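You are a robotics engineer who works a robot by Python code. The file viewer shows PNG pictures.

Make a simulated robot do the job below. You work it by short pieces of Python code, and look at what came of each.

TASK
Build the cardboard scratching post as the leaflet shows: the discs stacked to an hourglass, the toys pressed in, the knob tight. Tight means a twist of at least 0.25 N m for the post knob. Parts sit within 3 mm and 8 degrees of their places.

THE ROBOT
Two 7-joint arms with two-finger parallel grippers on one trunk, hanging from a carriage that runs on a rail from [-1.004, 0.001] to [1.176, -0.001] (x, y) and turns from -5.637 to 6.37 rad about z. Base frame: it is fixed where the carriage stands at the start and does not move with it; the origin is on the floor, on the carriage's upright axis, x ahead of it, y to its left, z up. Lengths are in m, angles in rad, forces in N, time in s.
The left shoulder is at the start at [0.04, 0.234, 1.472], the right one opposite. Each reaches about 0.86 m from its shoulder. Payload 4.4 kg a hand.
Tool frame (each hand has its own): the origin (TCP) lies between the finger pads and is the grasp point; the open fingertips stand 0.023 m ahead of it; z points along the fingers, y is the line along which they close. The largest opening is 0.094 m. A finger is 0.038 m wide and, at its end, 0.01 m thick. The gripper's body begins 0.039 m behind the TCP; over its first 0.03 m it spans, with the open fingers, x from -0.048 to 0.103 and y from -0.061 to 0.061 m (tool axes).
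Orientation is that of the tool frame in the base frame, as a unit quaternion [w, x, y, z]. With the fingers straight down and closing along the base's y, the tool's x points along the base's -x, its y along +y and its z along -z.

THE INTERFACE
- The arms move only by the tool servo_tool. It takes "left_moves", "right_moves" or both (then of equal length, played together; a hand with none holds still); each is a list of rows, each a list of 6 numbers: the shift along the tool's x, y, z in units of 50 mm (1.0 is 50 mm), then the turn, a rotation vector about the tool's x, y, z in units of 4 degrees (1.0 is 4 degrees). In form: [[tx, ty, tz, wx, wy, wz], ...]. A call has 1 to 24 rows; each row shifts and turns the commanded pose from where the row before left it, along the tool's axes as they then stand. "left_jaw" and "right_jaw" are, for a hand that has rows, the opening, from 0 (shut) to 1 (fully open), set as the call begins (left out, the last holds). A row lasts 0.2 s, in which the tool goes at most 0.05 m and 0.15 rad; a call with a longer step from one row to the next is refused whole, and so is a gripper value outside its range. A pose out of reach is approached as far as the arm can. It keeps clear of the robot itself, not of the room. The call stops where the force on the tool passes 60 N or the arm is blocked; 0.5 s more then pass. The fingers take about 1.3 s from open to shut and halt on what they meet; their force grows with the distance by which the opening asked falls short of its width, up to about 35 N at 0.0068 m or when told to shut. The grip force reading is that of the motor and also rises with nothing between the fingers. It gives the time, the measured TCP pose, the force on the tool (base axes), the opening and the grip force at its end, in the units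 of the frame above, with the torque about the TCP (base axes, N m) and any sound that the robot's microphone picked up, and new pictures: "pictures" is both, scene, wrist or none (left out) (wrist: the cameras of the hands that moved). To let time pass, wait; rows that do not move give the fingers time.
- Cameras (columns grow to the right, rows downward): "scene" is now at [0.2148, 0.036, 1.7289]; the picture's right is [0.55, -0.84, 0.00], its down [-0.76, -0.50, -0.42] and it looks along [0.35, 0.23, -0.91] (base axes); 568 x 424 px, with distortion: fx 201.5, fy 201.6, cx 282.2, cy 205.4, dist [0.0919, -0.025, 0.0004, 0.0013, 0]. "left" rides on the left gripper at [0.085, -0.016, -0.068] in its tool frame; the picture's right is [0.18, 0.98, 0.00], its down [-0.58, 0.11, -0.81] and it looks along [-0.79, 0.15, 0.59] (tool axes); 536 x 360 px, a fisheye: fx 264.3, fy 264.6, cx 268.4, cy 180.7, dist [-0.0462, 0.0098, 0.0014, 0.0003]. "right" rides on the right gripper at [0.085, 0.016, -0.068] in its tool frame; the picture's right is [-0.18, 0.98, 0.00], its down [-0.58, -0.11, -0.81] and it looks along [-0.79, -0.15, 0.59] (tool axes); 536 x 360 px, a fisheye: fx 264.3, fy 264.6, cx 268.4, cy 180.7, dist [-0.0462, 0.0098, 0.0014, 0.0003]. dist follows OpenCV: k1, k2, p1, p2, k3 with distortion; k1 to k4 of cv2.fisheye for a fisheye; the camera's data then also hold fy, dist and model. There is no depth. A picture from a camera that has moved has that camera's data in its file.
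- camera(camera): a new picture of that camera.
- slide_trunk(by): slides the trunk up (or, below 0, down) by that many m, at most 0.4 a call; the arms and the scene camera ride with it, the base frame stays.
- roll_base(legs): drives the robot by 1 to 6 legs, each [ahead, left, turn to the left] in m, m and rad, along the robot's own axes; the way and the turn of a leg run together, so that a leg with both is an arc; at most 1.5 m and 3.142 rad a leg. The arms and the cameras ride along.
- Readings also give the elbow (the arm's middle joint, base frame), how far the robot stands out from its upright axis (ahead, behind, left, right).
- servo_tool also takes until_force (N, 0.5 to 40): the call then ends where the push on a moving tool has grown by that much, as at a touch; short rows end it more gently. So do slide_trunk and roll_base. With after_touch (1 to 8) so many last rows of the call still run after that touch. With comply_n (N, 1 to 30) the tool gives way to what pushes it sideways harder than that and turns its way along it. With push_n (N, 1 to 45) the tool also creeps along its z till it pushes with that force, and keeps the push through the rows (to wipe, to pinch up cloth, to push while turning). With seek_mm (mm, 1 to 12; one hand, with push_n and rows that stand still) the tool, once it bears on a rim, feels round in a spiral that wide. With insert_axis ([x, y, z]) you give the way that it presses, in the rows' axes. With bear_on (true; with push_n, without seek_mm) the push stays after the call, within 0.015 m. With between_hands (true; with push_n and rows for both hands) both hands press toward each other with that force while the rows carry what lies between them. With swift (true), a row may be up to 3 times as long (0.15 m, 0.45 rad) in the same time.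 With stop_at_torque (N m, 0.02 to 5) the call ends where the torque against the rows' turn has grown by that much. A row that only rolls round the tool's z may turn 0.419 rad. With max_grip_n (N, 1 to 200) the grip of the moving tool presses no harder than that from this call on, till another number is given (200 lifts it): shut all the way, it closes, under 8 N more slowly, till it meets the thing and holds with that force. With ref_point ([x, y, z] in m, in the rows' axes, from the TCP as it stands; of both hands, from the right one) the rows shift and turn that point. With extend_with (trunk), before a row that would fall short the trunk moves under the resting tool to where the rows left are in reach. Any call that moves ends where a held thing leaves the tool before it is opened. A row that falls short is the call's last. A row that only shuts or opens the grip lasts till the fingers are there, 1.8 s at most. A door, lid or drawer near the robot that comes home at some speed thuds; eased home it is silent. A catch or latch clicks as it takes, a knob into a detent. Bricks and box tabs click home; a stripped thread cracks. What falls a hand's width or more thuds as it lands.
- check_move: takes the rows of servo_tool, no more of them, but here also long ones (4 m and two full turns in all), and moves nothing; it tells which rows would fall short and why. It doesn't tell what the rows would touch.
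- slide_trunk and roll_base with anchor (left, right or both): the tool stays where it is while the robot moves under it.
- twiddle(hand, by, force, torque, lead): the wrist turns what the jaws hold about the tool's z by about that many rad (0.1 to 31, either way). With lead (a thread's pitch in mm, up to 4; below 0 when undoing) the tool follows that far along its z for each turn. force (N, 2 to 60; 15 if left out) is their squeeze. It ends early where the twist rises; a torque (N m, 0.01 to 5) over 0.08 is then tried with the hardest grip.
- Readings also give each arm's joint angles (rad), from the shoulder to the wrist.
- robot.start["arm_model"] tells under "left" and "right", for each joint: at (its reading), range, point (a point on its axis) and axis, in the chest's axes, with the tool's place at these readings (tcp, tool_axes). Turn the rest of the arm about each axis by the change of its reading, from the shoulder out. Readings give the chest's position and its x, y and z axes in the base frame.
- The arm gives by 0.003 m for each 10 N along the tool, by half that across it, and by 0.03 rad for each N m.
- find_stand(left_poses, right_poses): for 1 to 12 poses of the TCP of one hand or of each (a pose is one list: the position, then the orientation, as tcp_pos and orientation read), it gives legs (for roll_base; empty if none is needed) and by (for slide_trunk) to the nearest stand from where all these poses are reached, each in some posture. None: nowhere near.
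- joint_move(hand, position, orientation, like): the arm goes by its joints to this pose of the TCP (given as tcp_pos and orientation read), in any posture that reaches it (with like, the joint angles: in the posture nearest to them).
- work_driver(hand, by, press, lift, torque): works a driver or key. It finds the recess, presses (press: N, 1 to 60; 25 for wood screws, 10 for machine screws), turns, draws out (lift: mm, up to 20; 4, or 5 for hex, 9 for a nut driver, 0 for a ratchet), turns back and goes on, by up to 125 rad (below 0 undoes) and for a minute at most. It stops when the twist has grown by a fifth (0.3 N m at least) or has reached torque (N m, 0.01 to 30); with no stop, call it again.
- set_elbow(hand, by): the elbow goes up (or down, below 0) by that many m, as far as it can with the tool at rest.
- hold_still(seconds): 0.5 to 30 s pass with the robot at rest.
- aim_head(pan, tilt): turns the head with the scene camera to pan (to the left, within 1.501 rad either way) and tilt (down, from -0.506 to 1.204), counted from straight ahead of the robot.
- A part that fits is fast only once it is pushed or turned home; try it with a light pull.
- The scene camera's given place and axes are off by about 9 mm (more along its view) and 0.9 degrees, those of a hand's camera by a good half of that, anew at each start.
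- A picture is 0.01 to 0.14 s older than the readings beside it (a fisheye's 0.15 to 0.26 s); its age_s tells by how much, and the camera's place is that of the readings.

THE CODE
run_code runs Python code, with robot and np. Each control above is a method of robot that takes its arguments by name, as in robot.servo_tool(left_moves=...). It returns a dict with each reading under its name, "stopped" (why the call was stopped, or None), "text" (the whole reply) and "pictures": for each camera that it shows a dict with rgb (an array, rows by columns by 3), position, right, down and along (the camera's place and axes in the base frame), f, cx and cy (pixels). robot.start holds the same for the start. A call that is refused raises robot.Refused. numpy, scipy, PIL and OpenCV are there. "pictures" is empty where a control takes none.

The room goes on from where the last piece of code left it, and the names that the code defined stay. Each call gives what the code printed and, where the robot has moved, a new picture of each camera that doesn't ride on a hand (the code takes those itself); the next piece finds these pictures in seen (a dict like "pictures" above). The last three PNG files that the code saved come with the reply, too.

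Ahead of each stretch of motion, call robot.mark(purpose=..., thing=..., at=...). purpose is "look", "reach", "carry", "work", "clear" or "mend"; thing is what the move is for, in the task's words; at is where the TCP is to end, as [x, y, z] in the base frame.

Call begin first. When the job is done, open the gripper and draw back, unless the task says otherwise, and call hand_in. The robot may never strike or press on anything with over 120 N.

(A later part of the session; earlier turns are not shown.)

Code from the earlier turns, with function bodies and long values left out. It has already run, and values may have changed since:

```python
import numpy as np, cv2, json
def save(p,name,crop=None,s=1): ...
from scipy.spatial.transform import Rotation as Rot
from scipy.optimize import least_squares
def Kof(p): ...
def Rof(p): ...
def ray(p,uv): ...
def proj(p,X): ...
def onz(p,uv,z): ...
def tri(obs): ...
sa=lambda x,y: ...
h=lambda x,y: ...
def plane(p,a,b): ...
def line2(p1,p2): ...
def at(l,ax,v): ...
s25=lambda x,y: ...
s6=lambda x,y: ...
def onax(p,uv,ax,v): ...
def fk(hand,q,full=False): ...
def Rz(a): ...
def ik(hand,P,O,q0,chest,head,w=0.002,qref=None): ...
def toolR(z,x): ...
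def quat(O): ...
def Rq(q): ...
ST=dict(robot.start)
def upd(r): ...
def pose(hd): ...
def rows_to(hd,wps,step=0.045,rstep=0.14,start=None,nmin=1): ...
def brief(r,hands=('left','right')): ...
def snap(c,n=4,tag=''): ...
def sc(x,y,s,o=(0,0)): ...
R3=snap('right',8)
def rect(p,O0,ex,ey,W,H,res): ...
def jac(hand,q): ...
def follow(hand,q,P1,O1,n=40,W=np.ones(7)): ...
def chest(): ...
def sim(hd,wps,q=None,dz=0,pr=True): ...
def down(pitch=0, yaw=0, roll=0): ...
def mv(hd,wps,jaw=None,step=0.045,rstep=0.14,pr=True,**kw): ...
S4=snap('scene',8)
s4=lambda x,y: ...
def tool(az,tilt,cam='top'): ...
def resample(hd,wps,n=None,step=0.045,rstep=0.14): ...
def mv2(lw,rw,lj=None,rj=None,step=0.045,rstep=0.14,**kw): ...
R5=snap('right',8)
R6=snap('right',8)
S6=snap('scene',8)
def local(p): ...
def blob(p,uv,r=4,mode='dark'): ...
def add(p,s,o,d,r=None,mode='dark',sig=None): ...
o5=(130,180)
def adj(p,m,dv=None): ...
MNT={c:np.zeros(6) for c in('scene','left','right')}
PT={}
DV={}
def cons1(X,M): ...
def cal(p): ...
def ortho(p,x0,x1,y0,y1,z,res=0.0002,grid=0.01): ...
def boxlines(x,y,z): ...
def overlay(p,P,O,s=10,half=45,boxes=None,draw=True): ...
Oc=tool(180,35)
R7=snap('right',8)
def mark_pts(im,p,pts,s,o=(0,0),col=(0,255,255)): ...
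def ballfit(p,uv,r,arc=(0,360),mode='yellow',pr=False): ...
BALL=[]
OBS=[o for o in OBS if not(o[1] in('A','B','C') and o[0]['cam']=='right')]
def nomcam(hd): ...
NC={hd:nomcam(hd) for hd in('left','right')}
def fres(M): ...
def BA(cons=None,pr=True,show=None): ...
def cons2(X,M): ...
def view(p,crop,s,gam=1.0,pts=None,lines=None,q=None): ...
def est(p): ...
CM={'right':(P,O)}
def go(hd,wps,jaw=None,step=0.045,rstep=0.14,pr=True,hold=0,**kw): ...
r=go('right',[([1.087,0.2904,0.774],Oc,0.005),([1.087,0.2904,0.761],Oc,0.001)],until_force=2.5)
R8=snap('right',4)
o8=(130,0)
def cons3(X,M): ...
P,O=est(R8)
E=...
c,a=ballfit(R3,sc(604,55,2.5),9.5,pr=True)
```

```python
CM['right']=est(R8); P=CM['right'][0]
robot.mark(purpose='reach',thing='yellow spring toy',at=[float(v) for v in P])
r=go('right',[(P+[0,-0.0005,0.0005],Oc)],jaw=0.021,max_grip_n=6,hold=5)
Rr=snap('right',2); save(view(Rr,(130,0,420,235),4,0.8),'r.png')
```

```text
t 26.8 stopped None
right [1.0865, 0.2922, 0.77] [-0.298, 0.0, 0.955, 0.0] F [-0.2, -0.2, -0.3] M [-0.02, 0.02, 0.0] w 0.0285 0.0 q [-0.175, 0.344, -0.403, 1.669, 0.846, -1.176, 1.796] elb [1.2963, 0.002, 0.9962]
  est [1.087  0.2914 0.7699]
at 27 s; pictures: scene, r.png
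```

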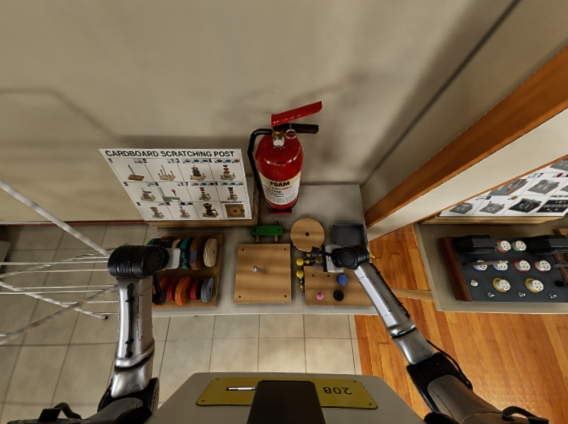

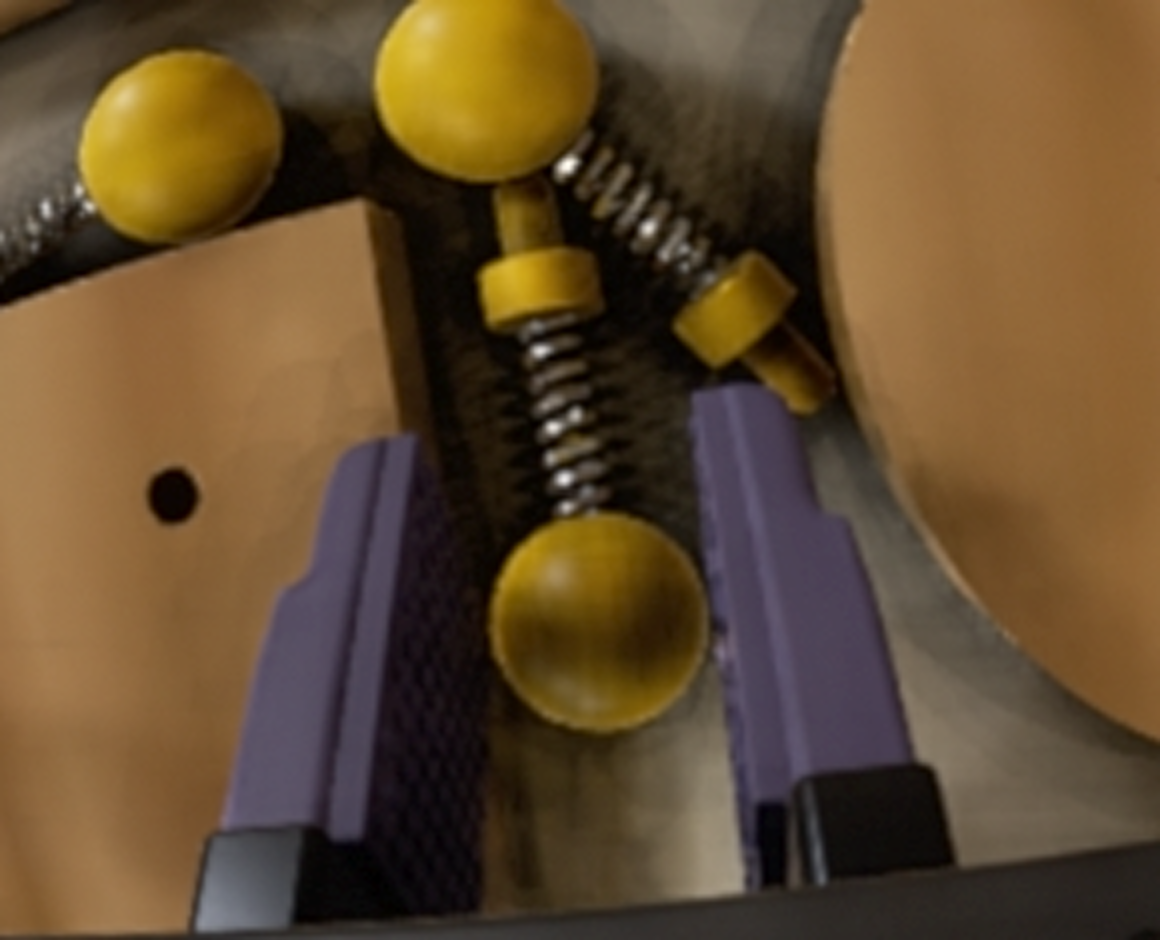

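```python
r=go('right',[],hold=3)
Rr=snap('right',2); save(view(Rr,(130,0,420,235),4,0.8),'r.png')
```

```text
t 28.1 stopped None
right [1.0871, 0.293, 0.7717] [-0.297, 0.0, 0.955, 0.003] F [0.6, 0.3, 3.5] M [0.04, -0.04, -0.04] w 0.0234 6.4 q [-0.176, 0.344, -0.401, 1.676, 0.843, -1.175, 1.798] elb [1.2946, 0.0006, 0.998]
  est [1.087  0.2914 0.7699]
at 28 s; pictures: scene, r.png
```

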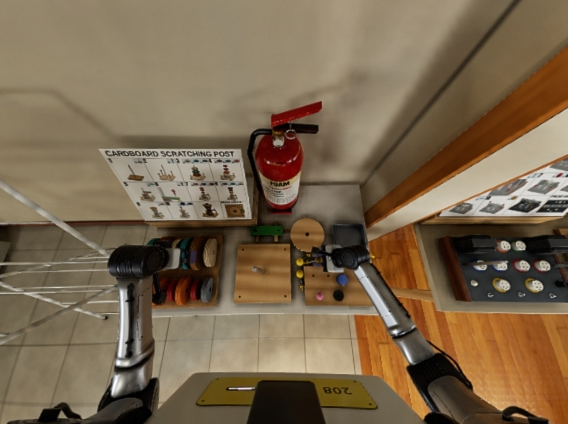

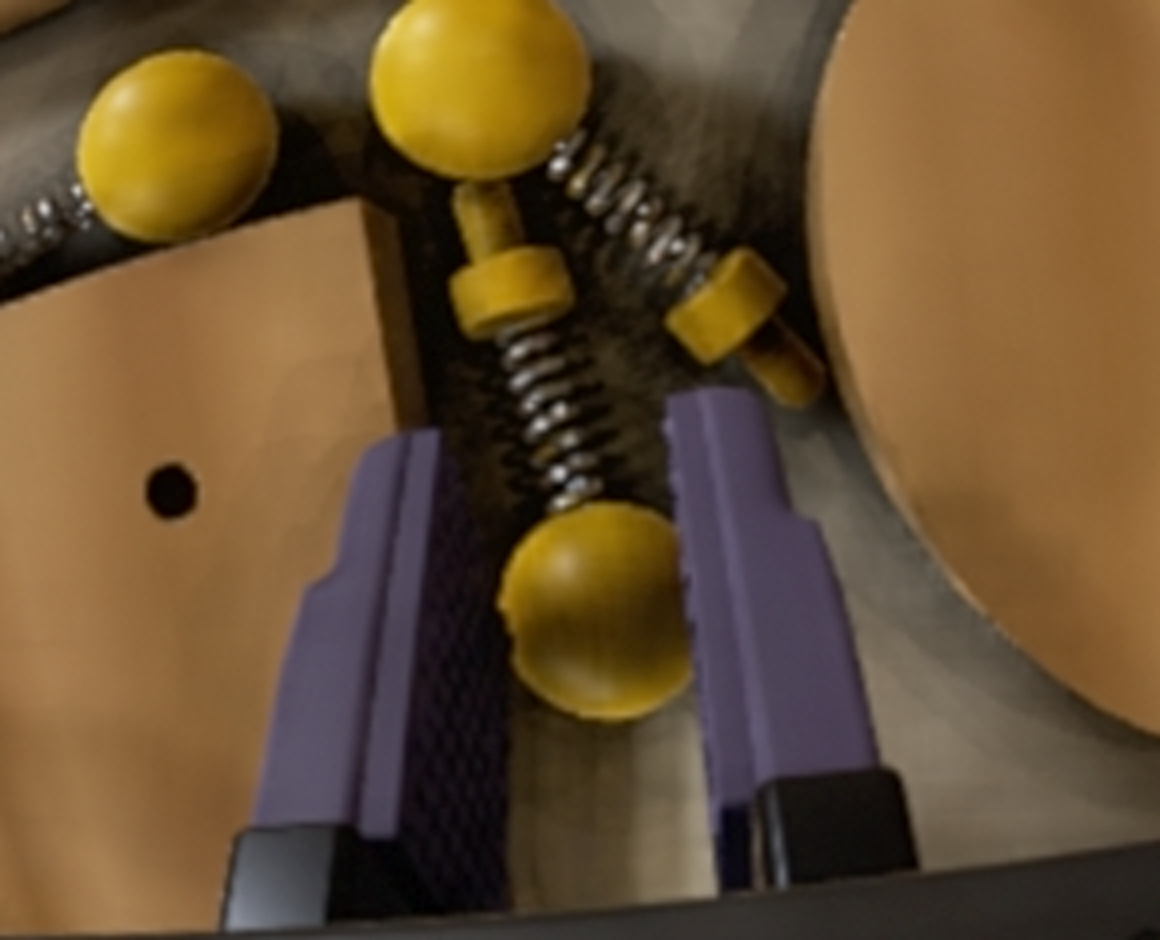

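```python
P=CM['right'][0]
robot.mark(purpose='carry',thing='yellow spring toy (slid off the board edge so that it can be gripped)',at=[1.103,0.305,0.77])
r=go('right',[(P+[0.016,0.013,0.0003],Oc,0.005)])
R9=snap('right',4); save(view(R9,(130,0,420,235),4,0.8),'r.png')
```

```text
t 29.7 stopped stopped in row 5 (right hand): the held thing left the tool; the commanded pose is now the measured one
right [1.1018, 0.3015, 0.7723] [-0.3, 0.001, 0.954, -0.004] F [-0.2, 0.1, -0.6] M [0.02, -0.01, 0.05] w 0.0355 0.1 q [-0.15, 0.36, -0.386, 1.649, 0.883, -1.197, 1.78] elb [1.3003, 0.0102, 0.9979]
  est [1.1017 0.2999 0.7705]
at 30 s; pictures: scene, r.png
```

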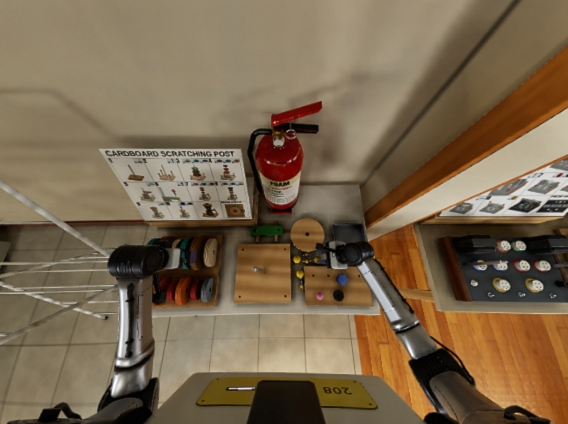

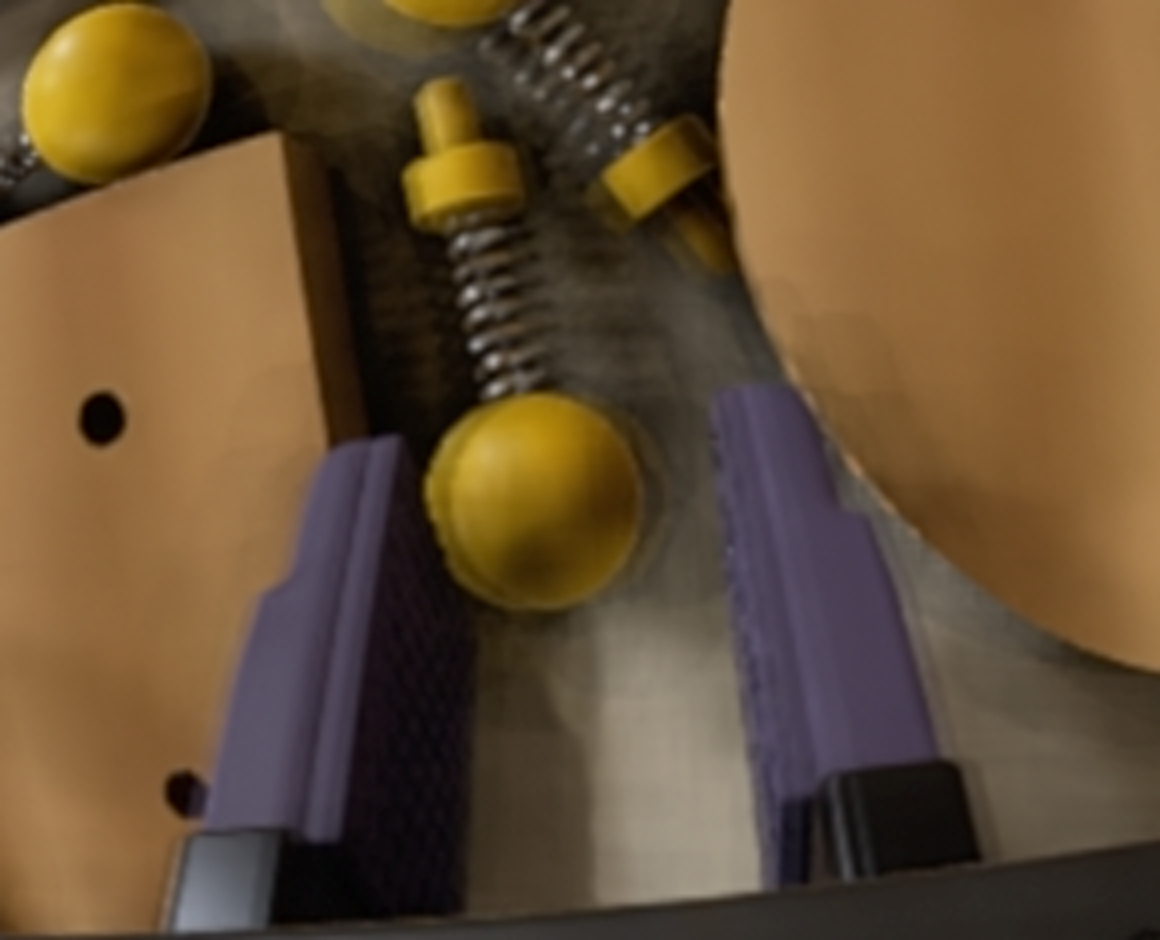

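```python
print(go.r['text'])
import time; time.sleep(2)
R9=snap('right',4); S9=snap('scene',6)
save(view(R9,(100,0,440,235),4,0.8),'r.png'); save(view(S9,(280,230,380,320),10,0.8),'a.png')
```

```text
clock: 29.7
left_tcp_pos: [0.604, 0.2903, 0.9493]
left_orientation: [0.047, -0.705, 0.705, 0.051]
left_wrist_force: [1.0, 0.5, -0.2]
left_moment: [-0.01, 0.0, 0.03]
left_gripper_width: 0.0942
left_gripper_force: 0.0
left_joint angles: [-0.328, 0.276, 0.216, 2.288, 0.347, -1.847, 0.035]
left_elbow: [0.6017, -0.0419, 1.0027]
right_tcp_pos: [1.1018, 0.3015, 0.7723]
right_orientation: [-0.3, 0.001, 0.954, -0.004]
right_wrist_force: [-0.2, 0.1, -0.6]
right_moment: [0.02, -0.01, 0.05]
right_gripper_width: 0.0355
right_gripper_force: 0.1
right_joint angles: [-0.15, 0.36, -0.386, 1.649, 0.883, -1.197, 1.78]
right_elbow: [1.3003, 0.0102, 0.9979]
right joints allow a turn about the tool's z of: [1.745, -6.283]
trunk travel left (down, up): [-0.491, 0.279]
robot x, y, heading: [0.947, -0.0041, 1.556]
stands out: [0.355, 0.117, 0.409, 0.431]
chest position: [0.9456, -0.0009, 1.353]
chest axes: [[0.0135, 0.9999, -0.0001], [-0.9999, 0.0135, 0.0001], [0.0002, 0.0001, 1.0]]
head pan, tilt: [0.002, 1.201]
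stopped in row 5 (right hand): the held thing left the tool; the commanded pose is now the measured one
at 30 s; pictures: r.png, a.png
```

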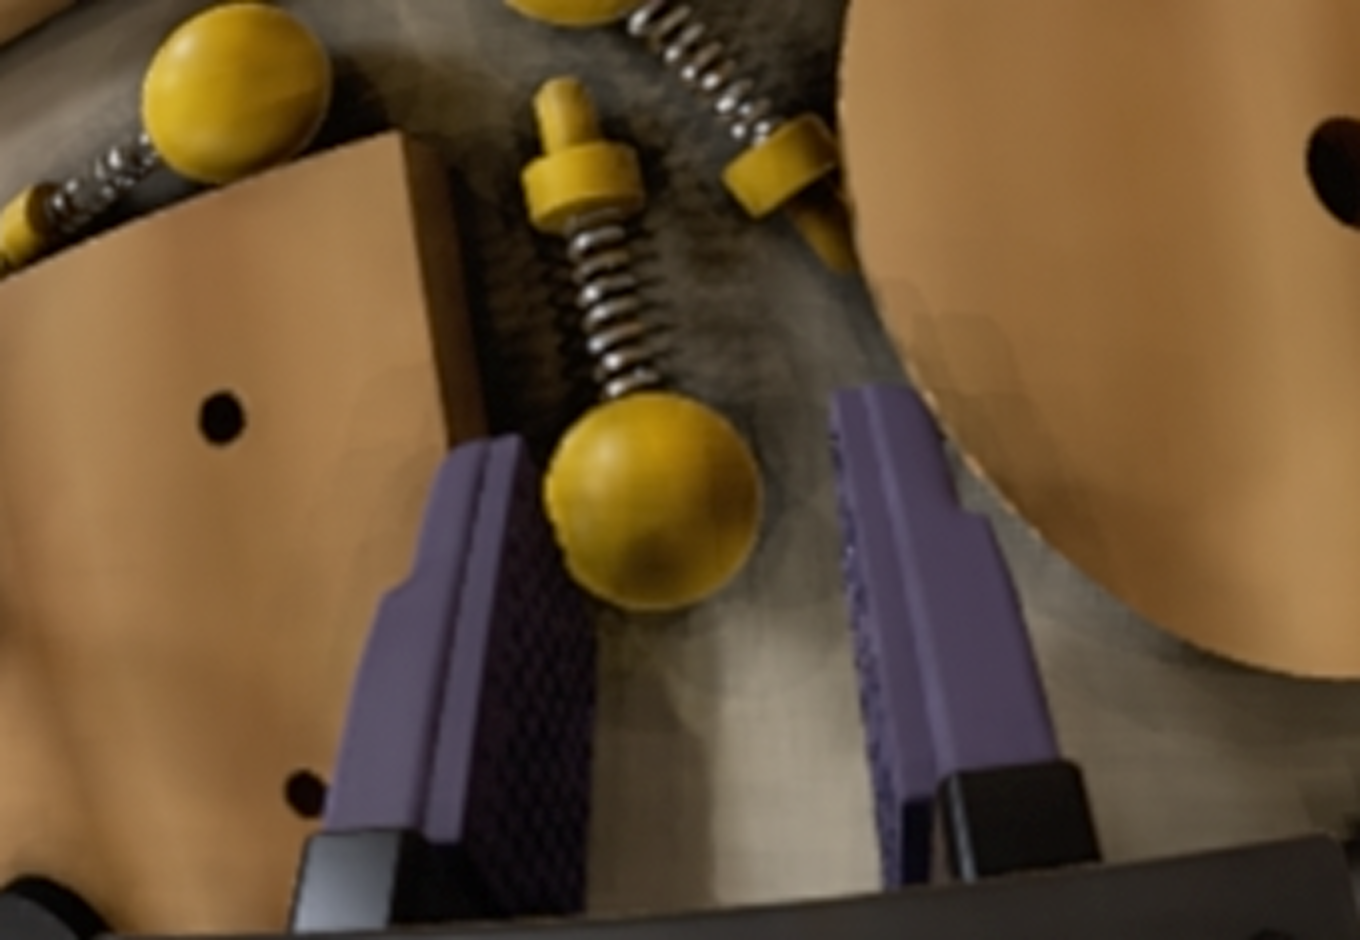

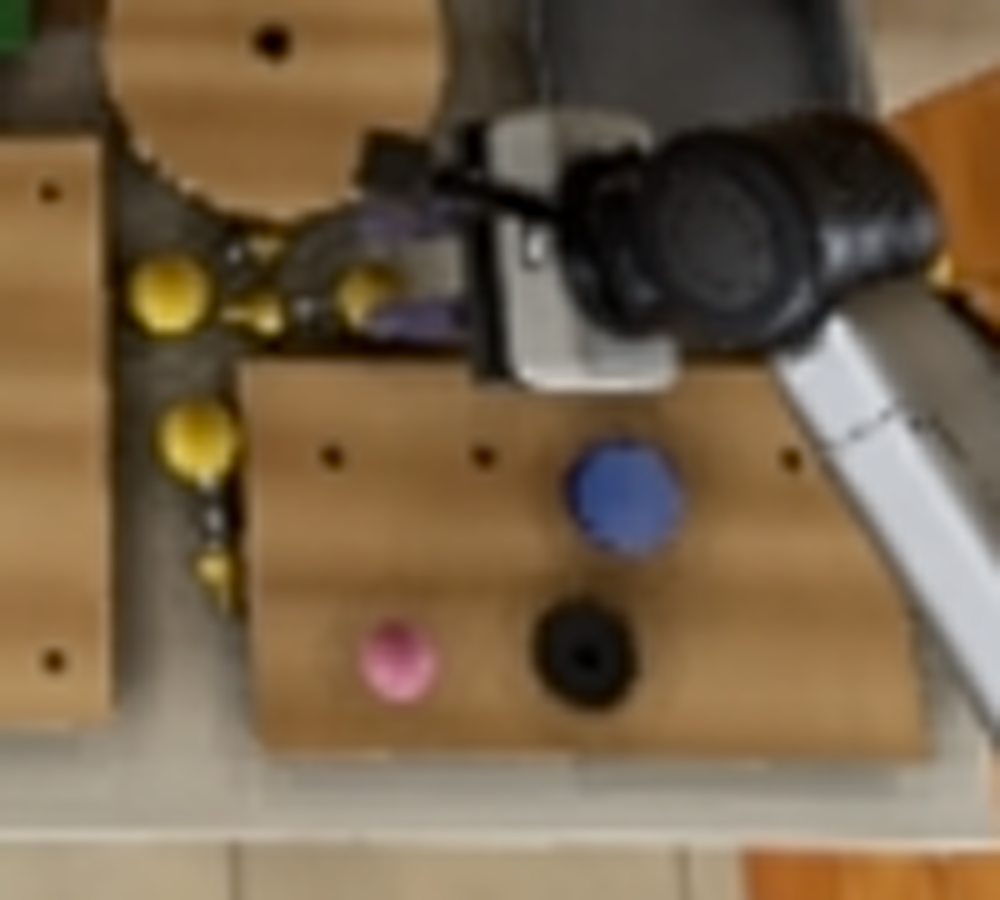

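```python
def localize(p,obs,pr=True,sig=0.4):
    X=np.array([PT[n] for n in obs]); uv=np.array(list(obs.values()))
    def f(d): return np.r_[((proj(adj(p,MNT[p['cam']],d),X)-uv)/sig).ravel(),d/np.array([.0012]*3+[.004]*3)]
    s=least_squares(f,np.zeros(6),x_scale=0.001); DV[p['id']]=s.x
    if pr: print('dv',np.round(s.x*1000,1),'res',np.round(s.fun[:-6]*sig,1))
def ballpos(p,uv,r,arc=(0,360),rad=0.0152,mode='yellow',q=None,z=None):
    c,a=ballfit(p,uv,r,arc,mode); q=q or cal(p)
    return q['position']+ray(q,c)*rad/np.sin(a) if z is None else onz(q,c,z)
o9=(100,0)
localize(R9,dict(H1=blob(R9,sc(221,417,4,o9),9),A=ballfit(R9,sc(237,92,4,o9),23)[0],bBL=sc(400,132,4,o9)))
print(est(R9)[0],R9['tcp'])
C=ballpos(R9,sc(653,500,4,o9),27,z=0.732); print(C,ballpos(R9,sc(653,500,4,o9),27))
print('collar',onz(cal(R9),sc(583,185,4,o9),0.726),'tip',onz(cal(R9),sc(560,85,4,o9),0.723),'Bcollar',onz(cal(R9),sc(783,165,4,o9),0.726))
print('board edge',onz(cal(R9),[sc(400,132,4,o9),sc(447,440,4,o9)],0.7383))
localize(S9,{n:blob(S9,sc(*u,10,(280,230)),2.2) for n,u in dict(H1=(332,457),H2=(484,456),H4=(791,459),BR=(49,191),FR=(53,660),RH=(270,42)).items()})
print('B',onz(cal(S9),sc(169,293,10,(280,230)),0.732),'A',onz(cal(S9),sc(197,439,10,(280,230)),0.732))
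```

```text
dv [-0.3 -0.3 -1.2  1.2 -1.  -0.6] res [-0.1 -0.1  0.3  0.2 -0.2 -0. ]
[1.1003 0.3032 0.7719] [1.1018 0.3015 0.7723]
[1.0853 0.2947 0.732 ] [1.0854 0.2945 0.7306]
collar [1.038  0.2913 0.726 ] tip [1.0205 0.2898 0.723 ] Bcollar [1.0398 0.3198 0.726 ]
board edge [[1.0265 0.2694 0.7383]
 [1.0717 0.2691 0.7383]]
dv [-0.1 -0.1 -0.1 -1.1  0.8 -0.8] res [-0.1 -0.2 -0.1 -0.1  0.1  0.2 -0.   0.2  0.  -0.1  0.1 -0.1]
B [0.9984 0.2971 0.732 ] A [1.0076 0.2404 0.732 ]
at 30 s; pictures: none, as the robot has not moved
```

```python
CM['right']=est(R9)
robot.mark(purpose='mend',thing='yellow spring toy (grip anew after the slip)',at=[1.0853,0.2988,0.752])
r=go('right',[([1.0853,0.2988,0.774],Oc,0.008)],jaw=0.036,max_grip_n=200)
R10=snap('right',4)
localize(R10,dict(H1=blob(R10,proj(cal(R10),PT['H1']),9),A=ballfit(R10,proj(cal(R10),PT['A']),23)[0]))
P,O=est(R10); print(P,Rot.from_matrix(O@Oc.T).as_rotvec())
fl=lambda w:[[P+O@np.array([x,y,0.023]) for x in np.linspace(-.019,.019,8)] for y in(-w/2-.0007,w/2+.0007)]
save(view(R10,(100,0,440,235),4,0.8,lines=fl(ST['right_gripper_width']),pts=dict(C=C,bBL=PT['bBL'])),'r.png')
```

```text
t 31.5 stopped None
right [1.0853, 0.2979, 0.774] [-0.299, 0.001, 0.954, 0.0] F [-0.3, -0.1, 0.3] M [0.01, 0.01, -0.02] w 0.0363 0.2 q [-0.162, 0.34, -0.401, 1.67, 0.846, -1.189, 1.805] elb [1.2931, 0.0048, 0.9935]
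  est [1.0853 0.2988 0.774 ]
dv [ 0.4  0.5  0.3  0.6 -1.1 -1. ] res [-0.1  0.1  0.2 -0.1]
[1.0849 0.2979 0.7732] [-0.0002 -0.0037 -0.0036]
at 32 s; pictures: scene, r.png
```

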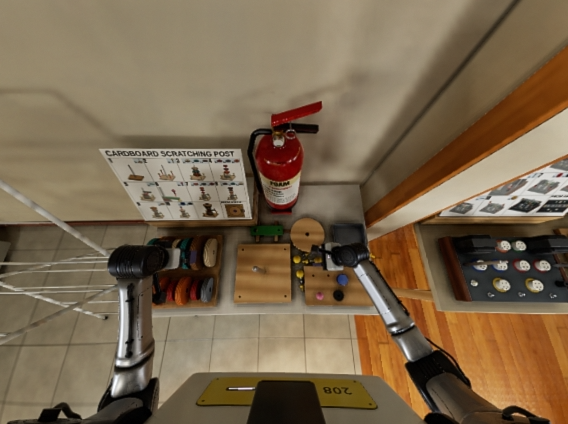

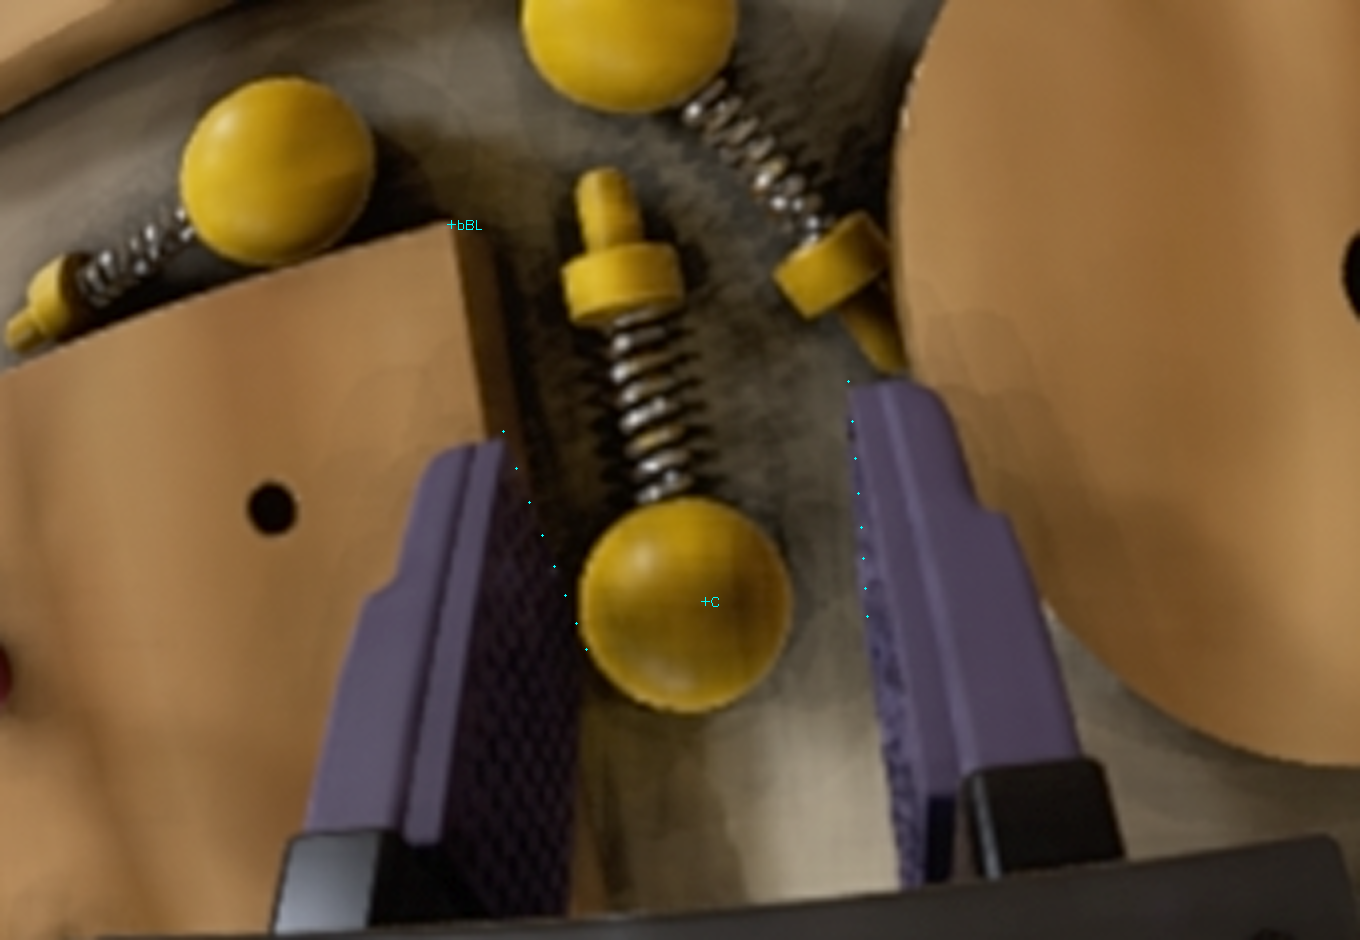

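```python
Rr=snap('right',2); DV[Rr['id']]=DV[R10['id']]
C=ballpos(Rr,sc(686,604,4,o9),27,z=0.732); print(C)
CM['right']=est(R10)
r=go('right',[([1.0853,0.2990,0.768],Oc,0.003),([1.0853,0.2995,0.752],Oc,0.0015)],until_force=5)
R11=snap('right',2); save(view(R11,(100,0,440,235),4,0.8),'r.png')
```

```text
[1.0854 0.2916 0.732 ]
t 32.6 stopped stopped in row 3 (right hand): the force on the tool changed by as much as was asked; the commanded pose now lies on the row's line, as far along as the tool got
right [1.0864, 0.2998, 0.7723] [-0.304, -0.003, 0.953, -0.002] F [0.6, -0.5, 1.8] M [-0.05, 0.01, -0.02] w 0.0364 0.0 q [-0.154, 0.342, -0.401, 1.655, 0.866, -1.189, 1.784] elb [1.2954, 0.0086, 0.995]
  est [1.086  0.2998 0.7715]
at 33 s; pictures: scene, r.png
```

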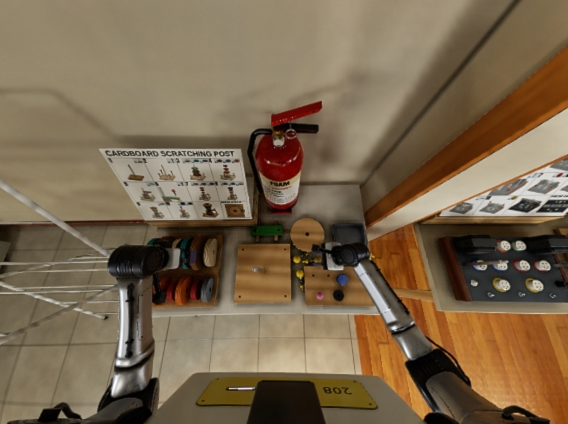

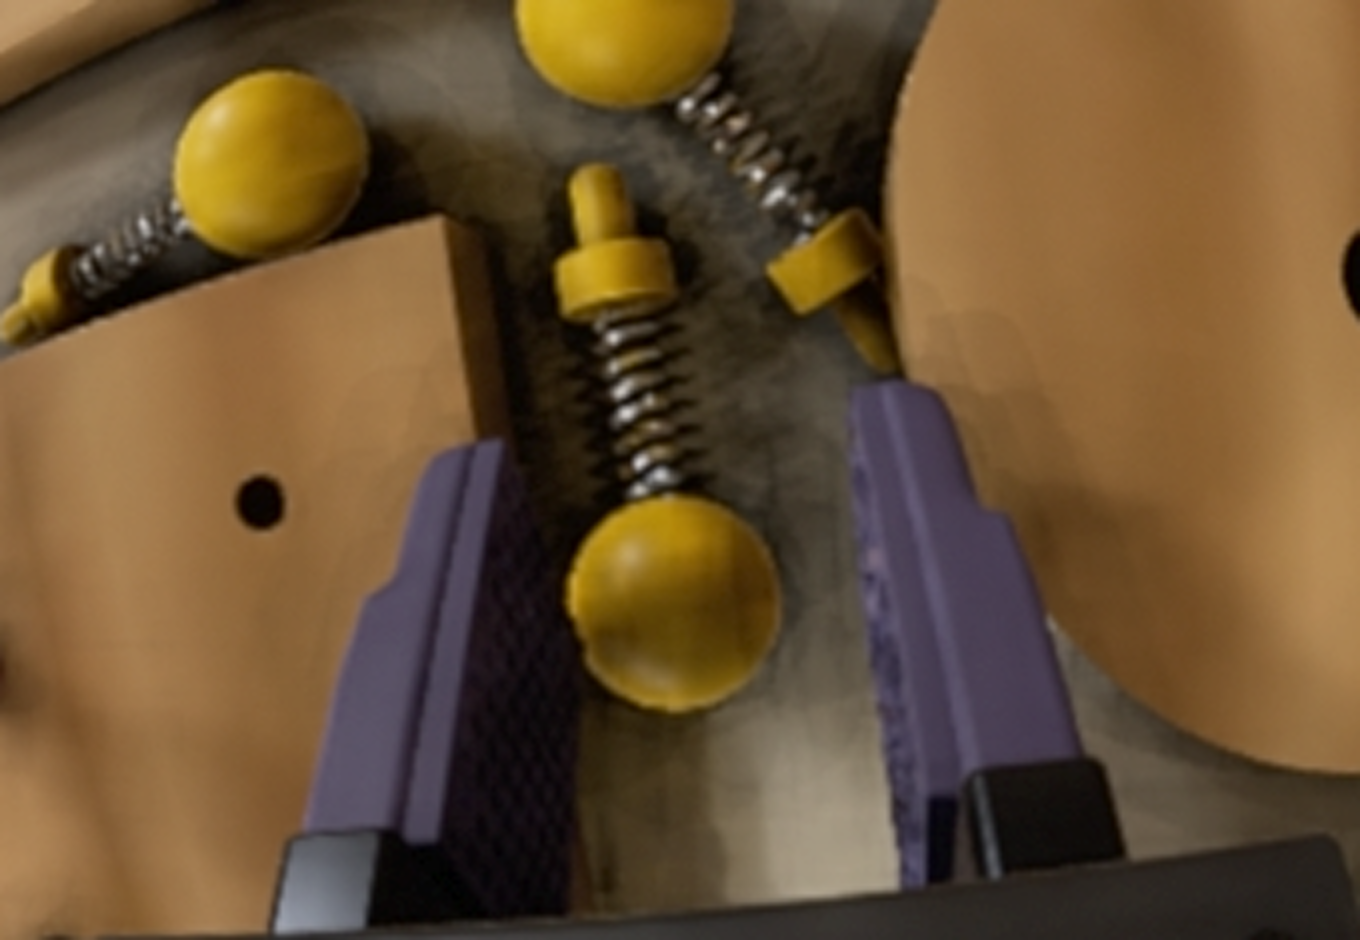

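```python
robot.mark(purpose='mend',thing='yellow spring toy (grip it by the spring)',at=[1.0566,0.2915,0.7523])
P=CM['right'][0]
r=go('right',[(P+[-0.003,-0.001,0.009],Oc,0.009),([1.0566,0.2915,0.780],Oc,0.015)])
R12=snap('right',4)
localize(R12,dict(H1=blob(R12,proj(cal(R12),PT['H1']),8),A=ballfit(R12,proj(cal(R12),PT['A']),24)[0]))
P,O=est(R12); print(P,Rot.from_matrix(O@Oc.T).as_rotvec())
C=ballpos(R12,proj(cal(R12),C),26,z=0.732); print(C)
save(view(R12,(60,0,400,235),4,0.8,pts=dict(C=C,bBL=PT['bBL'])),'r.png'); save(ortho(R12,0.96,1.12,0.16,0.345,0.727,0.00015),'a.png')
```

```text
t 33.9 stopped None
right [1.0569, 0.2901, 0.7807] [-0.3, 0.0, 0.954, -0.001] F [1.1, -0.9, 0.5] M [-0.02, 0.01, 0.01] w 0.0362 0.0 q [-0.173, 0.3, -0.431, 1.703, 0.784, -1.197, 1.857] elb [1.2789, -0.0014, 0.9931]
  est [1.0566 0.2915 0.78  ]
code18:21: RuntimeWarning: divide by zero encountered in divide
  k=np.clip(((g-bg)/(pk-bg)-0.3)/0.4,0,1)*(d<=r)
code18:21: RuntimeWarning: invalid value encountered in divide
  k=np.clip(((g-bg)/(pk-bg)-0.3)/0.4,0,1)*(d<=r)
Traceback (most recent call last):
  File "code34", line 6, in <module>
    localize(R12,dict(H1=blob(R12,proj(cal(R12),PT['H1']),8),A=ballfit(R12,proj(cal(R12),PT['A']),24)[0]))
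                         ~~~~^^^^^^^^^^^^^^^^^^^^^^^^^^^^^^^
  File "code18", line 14, in blob
    x0,y0=int(round(u)),int(round(v)); R_=int(np.ceil(r))+2
              ~~~~~^^^
ValueError: cannot convert float NaN to integer
at 34 s; pictures: scene
```

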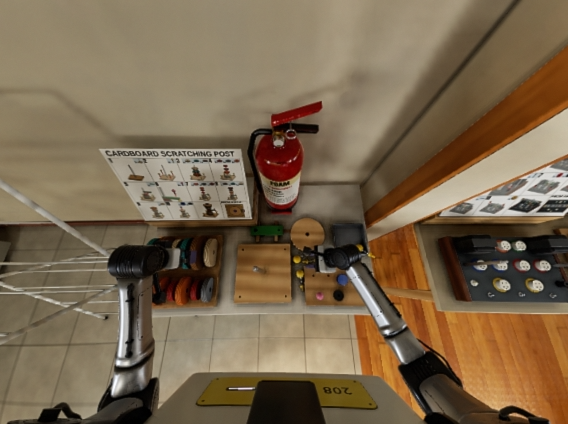

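```python
save(view(R12,(0,0,536,260),3,0.8,pts=dict(C=C,**{k:PT[k] for k in('bBL','A','FR','RH','H1','pFR','PK')})),'r.png')
localize(R12,dict(FR=blob(R12,proj(cal(R12),PT['FR']),7),A=ballfit(R12,proj(cal(R12),PT['A']),24)[0],RH=blob(R12,proj(cal(R12),PT['RH']),14)))
P,O=est(R12); print(P,Rot.from_matrix(O@Oc.T).as_rotvec())
save(ortho(R12,0.96,1.12,0.16,0.345,0.727,0.00015),'a.png')
```

```text
dv [ 0.8  0.5 -0.5  1.8 -2.3 -1.2] res [ 0.1 -0.2 -0.1  0.2  0.  -0. ]
[1.0579 0.2911 0.7789] [ 0.0012 -0.0049 -0.0027]
at 34 s; pictures: r.png, a.png
```

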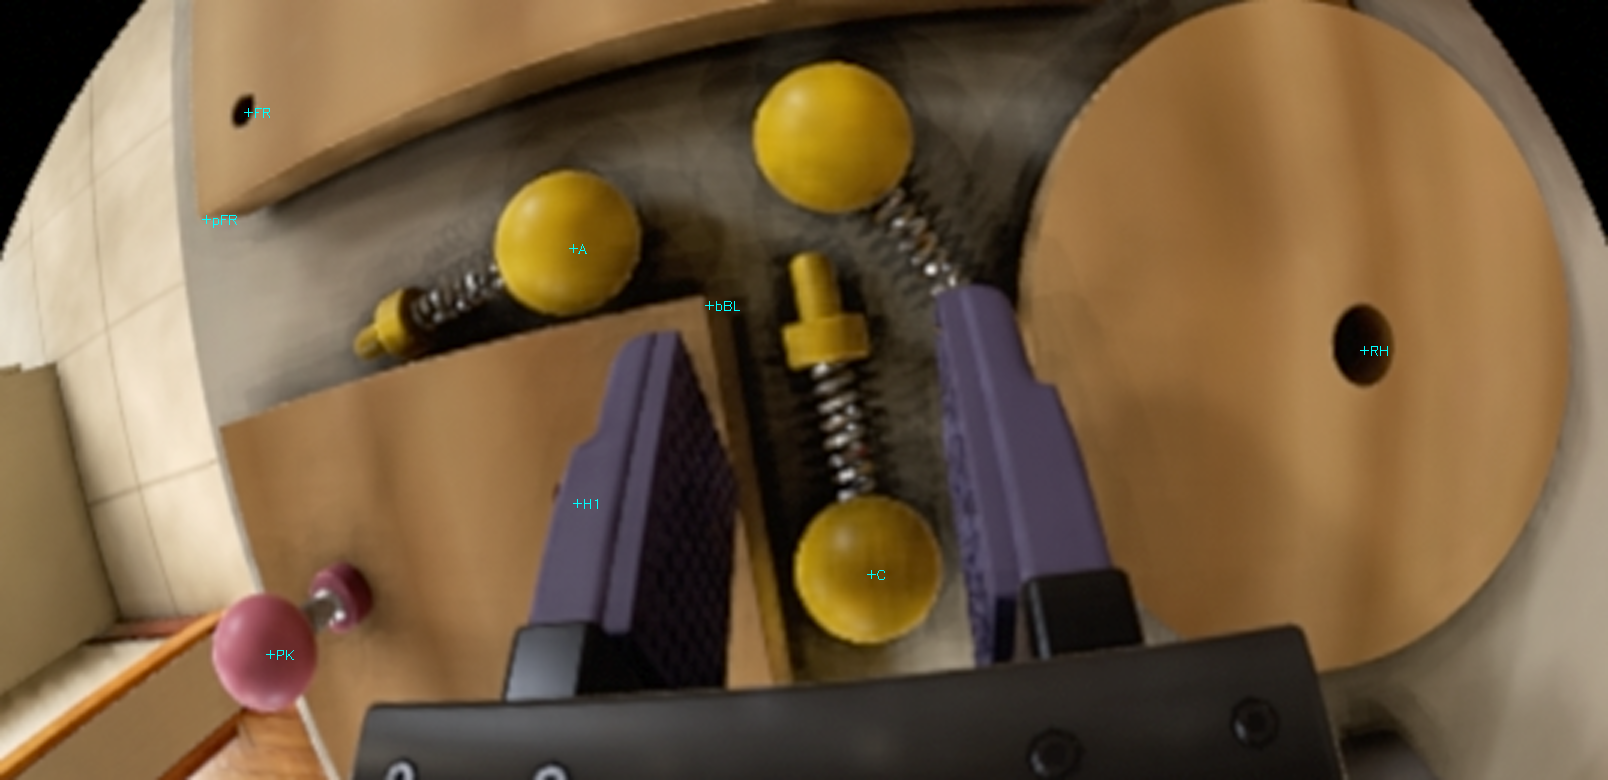

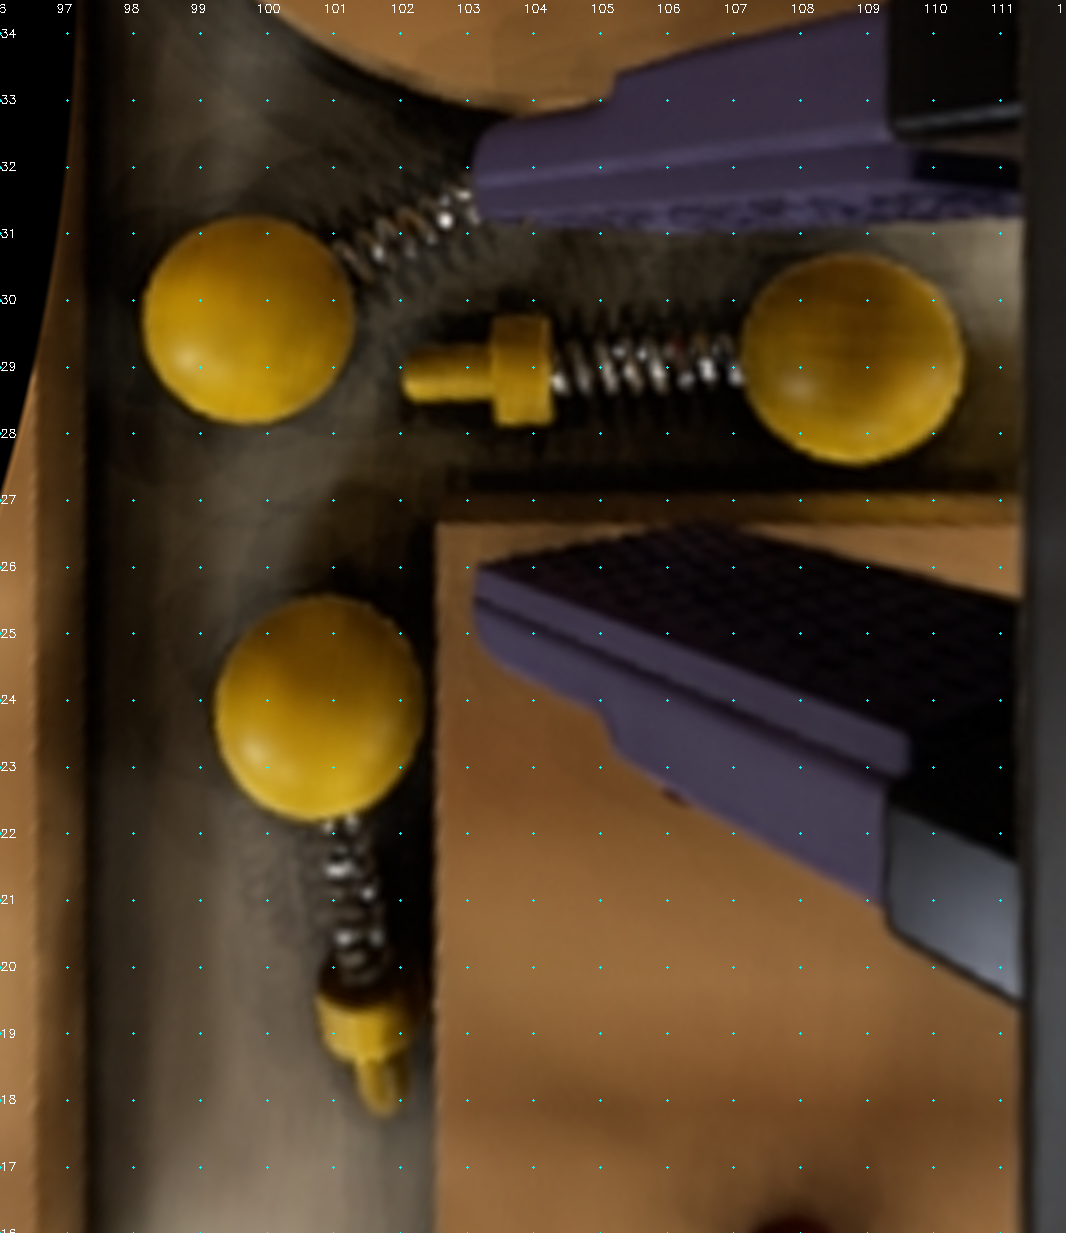

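```python
CM['right']=est(R12)
r=go('right',[([1.0571,0.2912,0.776],Oc,0.002),([1.0571,0.2912,0.7523],Oc,0.004)],jaw=0.017,until_force=5)
if not r['stopped']:
    r=go('right',[],jaw=0.0,hold=1)
R13=snap('right',4); save(view(R13,(100,0,440,235),4,0.8),'r.png')
```

```text
t 36.0 stopped None
right [1.057, 0.2914, 0.7539] [-0.302, -0.003, 0.953, -0.001] F [-0.1, -0.1, -0.2] M [0.02, 0.01, -0.02] w 0.0173 0.0 q [-0.152, 0.281, -0.436, 1.597, 0.81, -1.143, 1.782] elb [1.2749, 0.008, 0.989]
  est [1.0571 0.2912 0.7523]
t 36.7 stopped None
right [1.0568, 0.2915, 0.7539] [-0.303, -0.001, 0.953, -0.001] F [0.0, 0.2, -0.4] M [-0.03, 0.01, -0.01] w 0.0065 35.3 q [-0.154, 0.281, -0.435, 1.599, 0.808, -1.141, 1.785] elb [1.2718, 0.0086, 0.9887]
  est [1.0571 0.2912 0.7523]
at 37 s; pictures: scene, r.png
```

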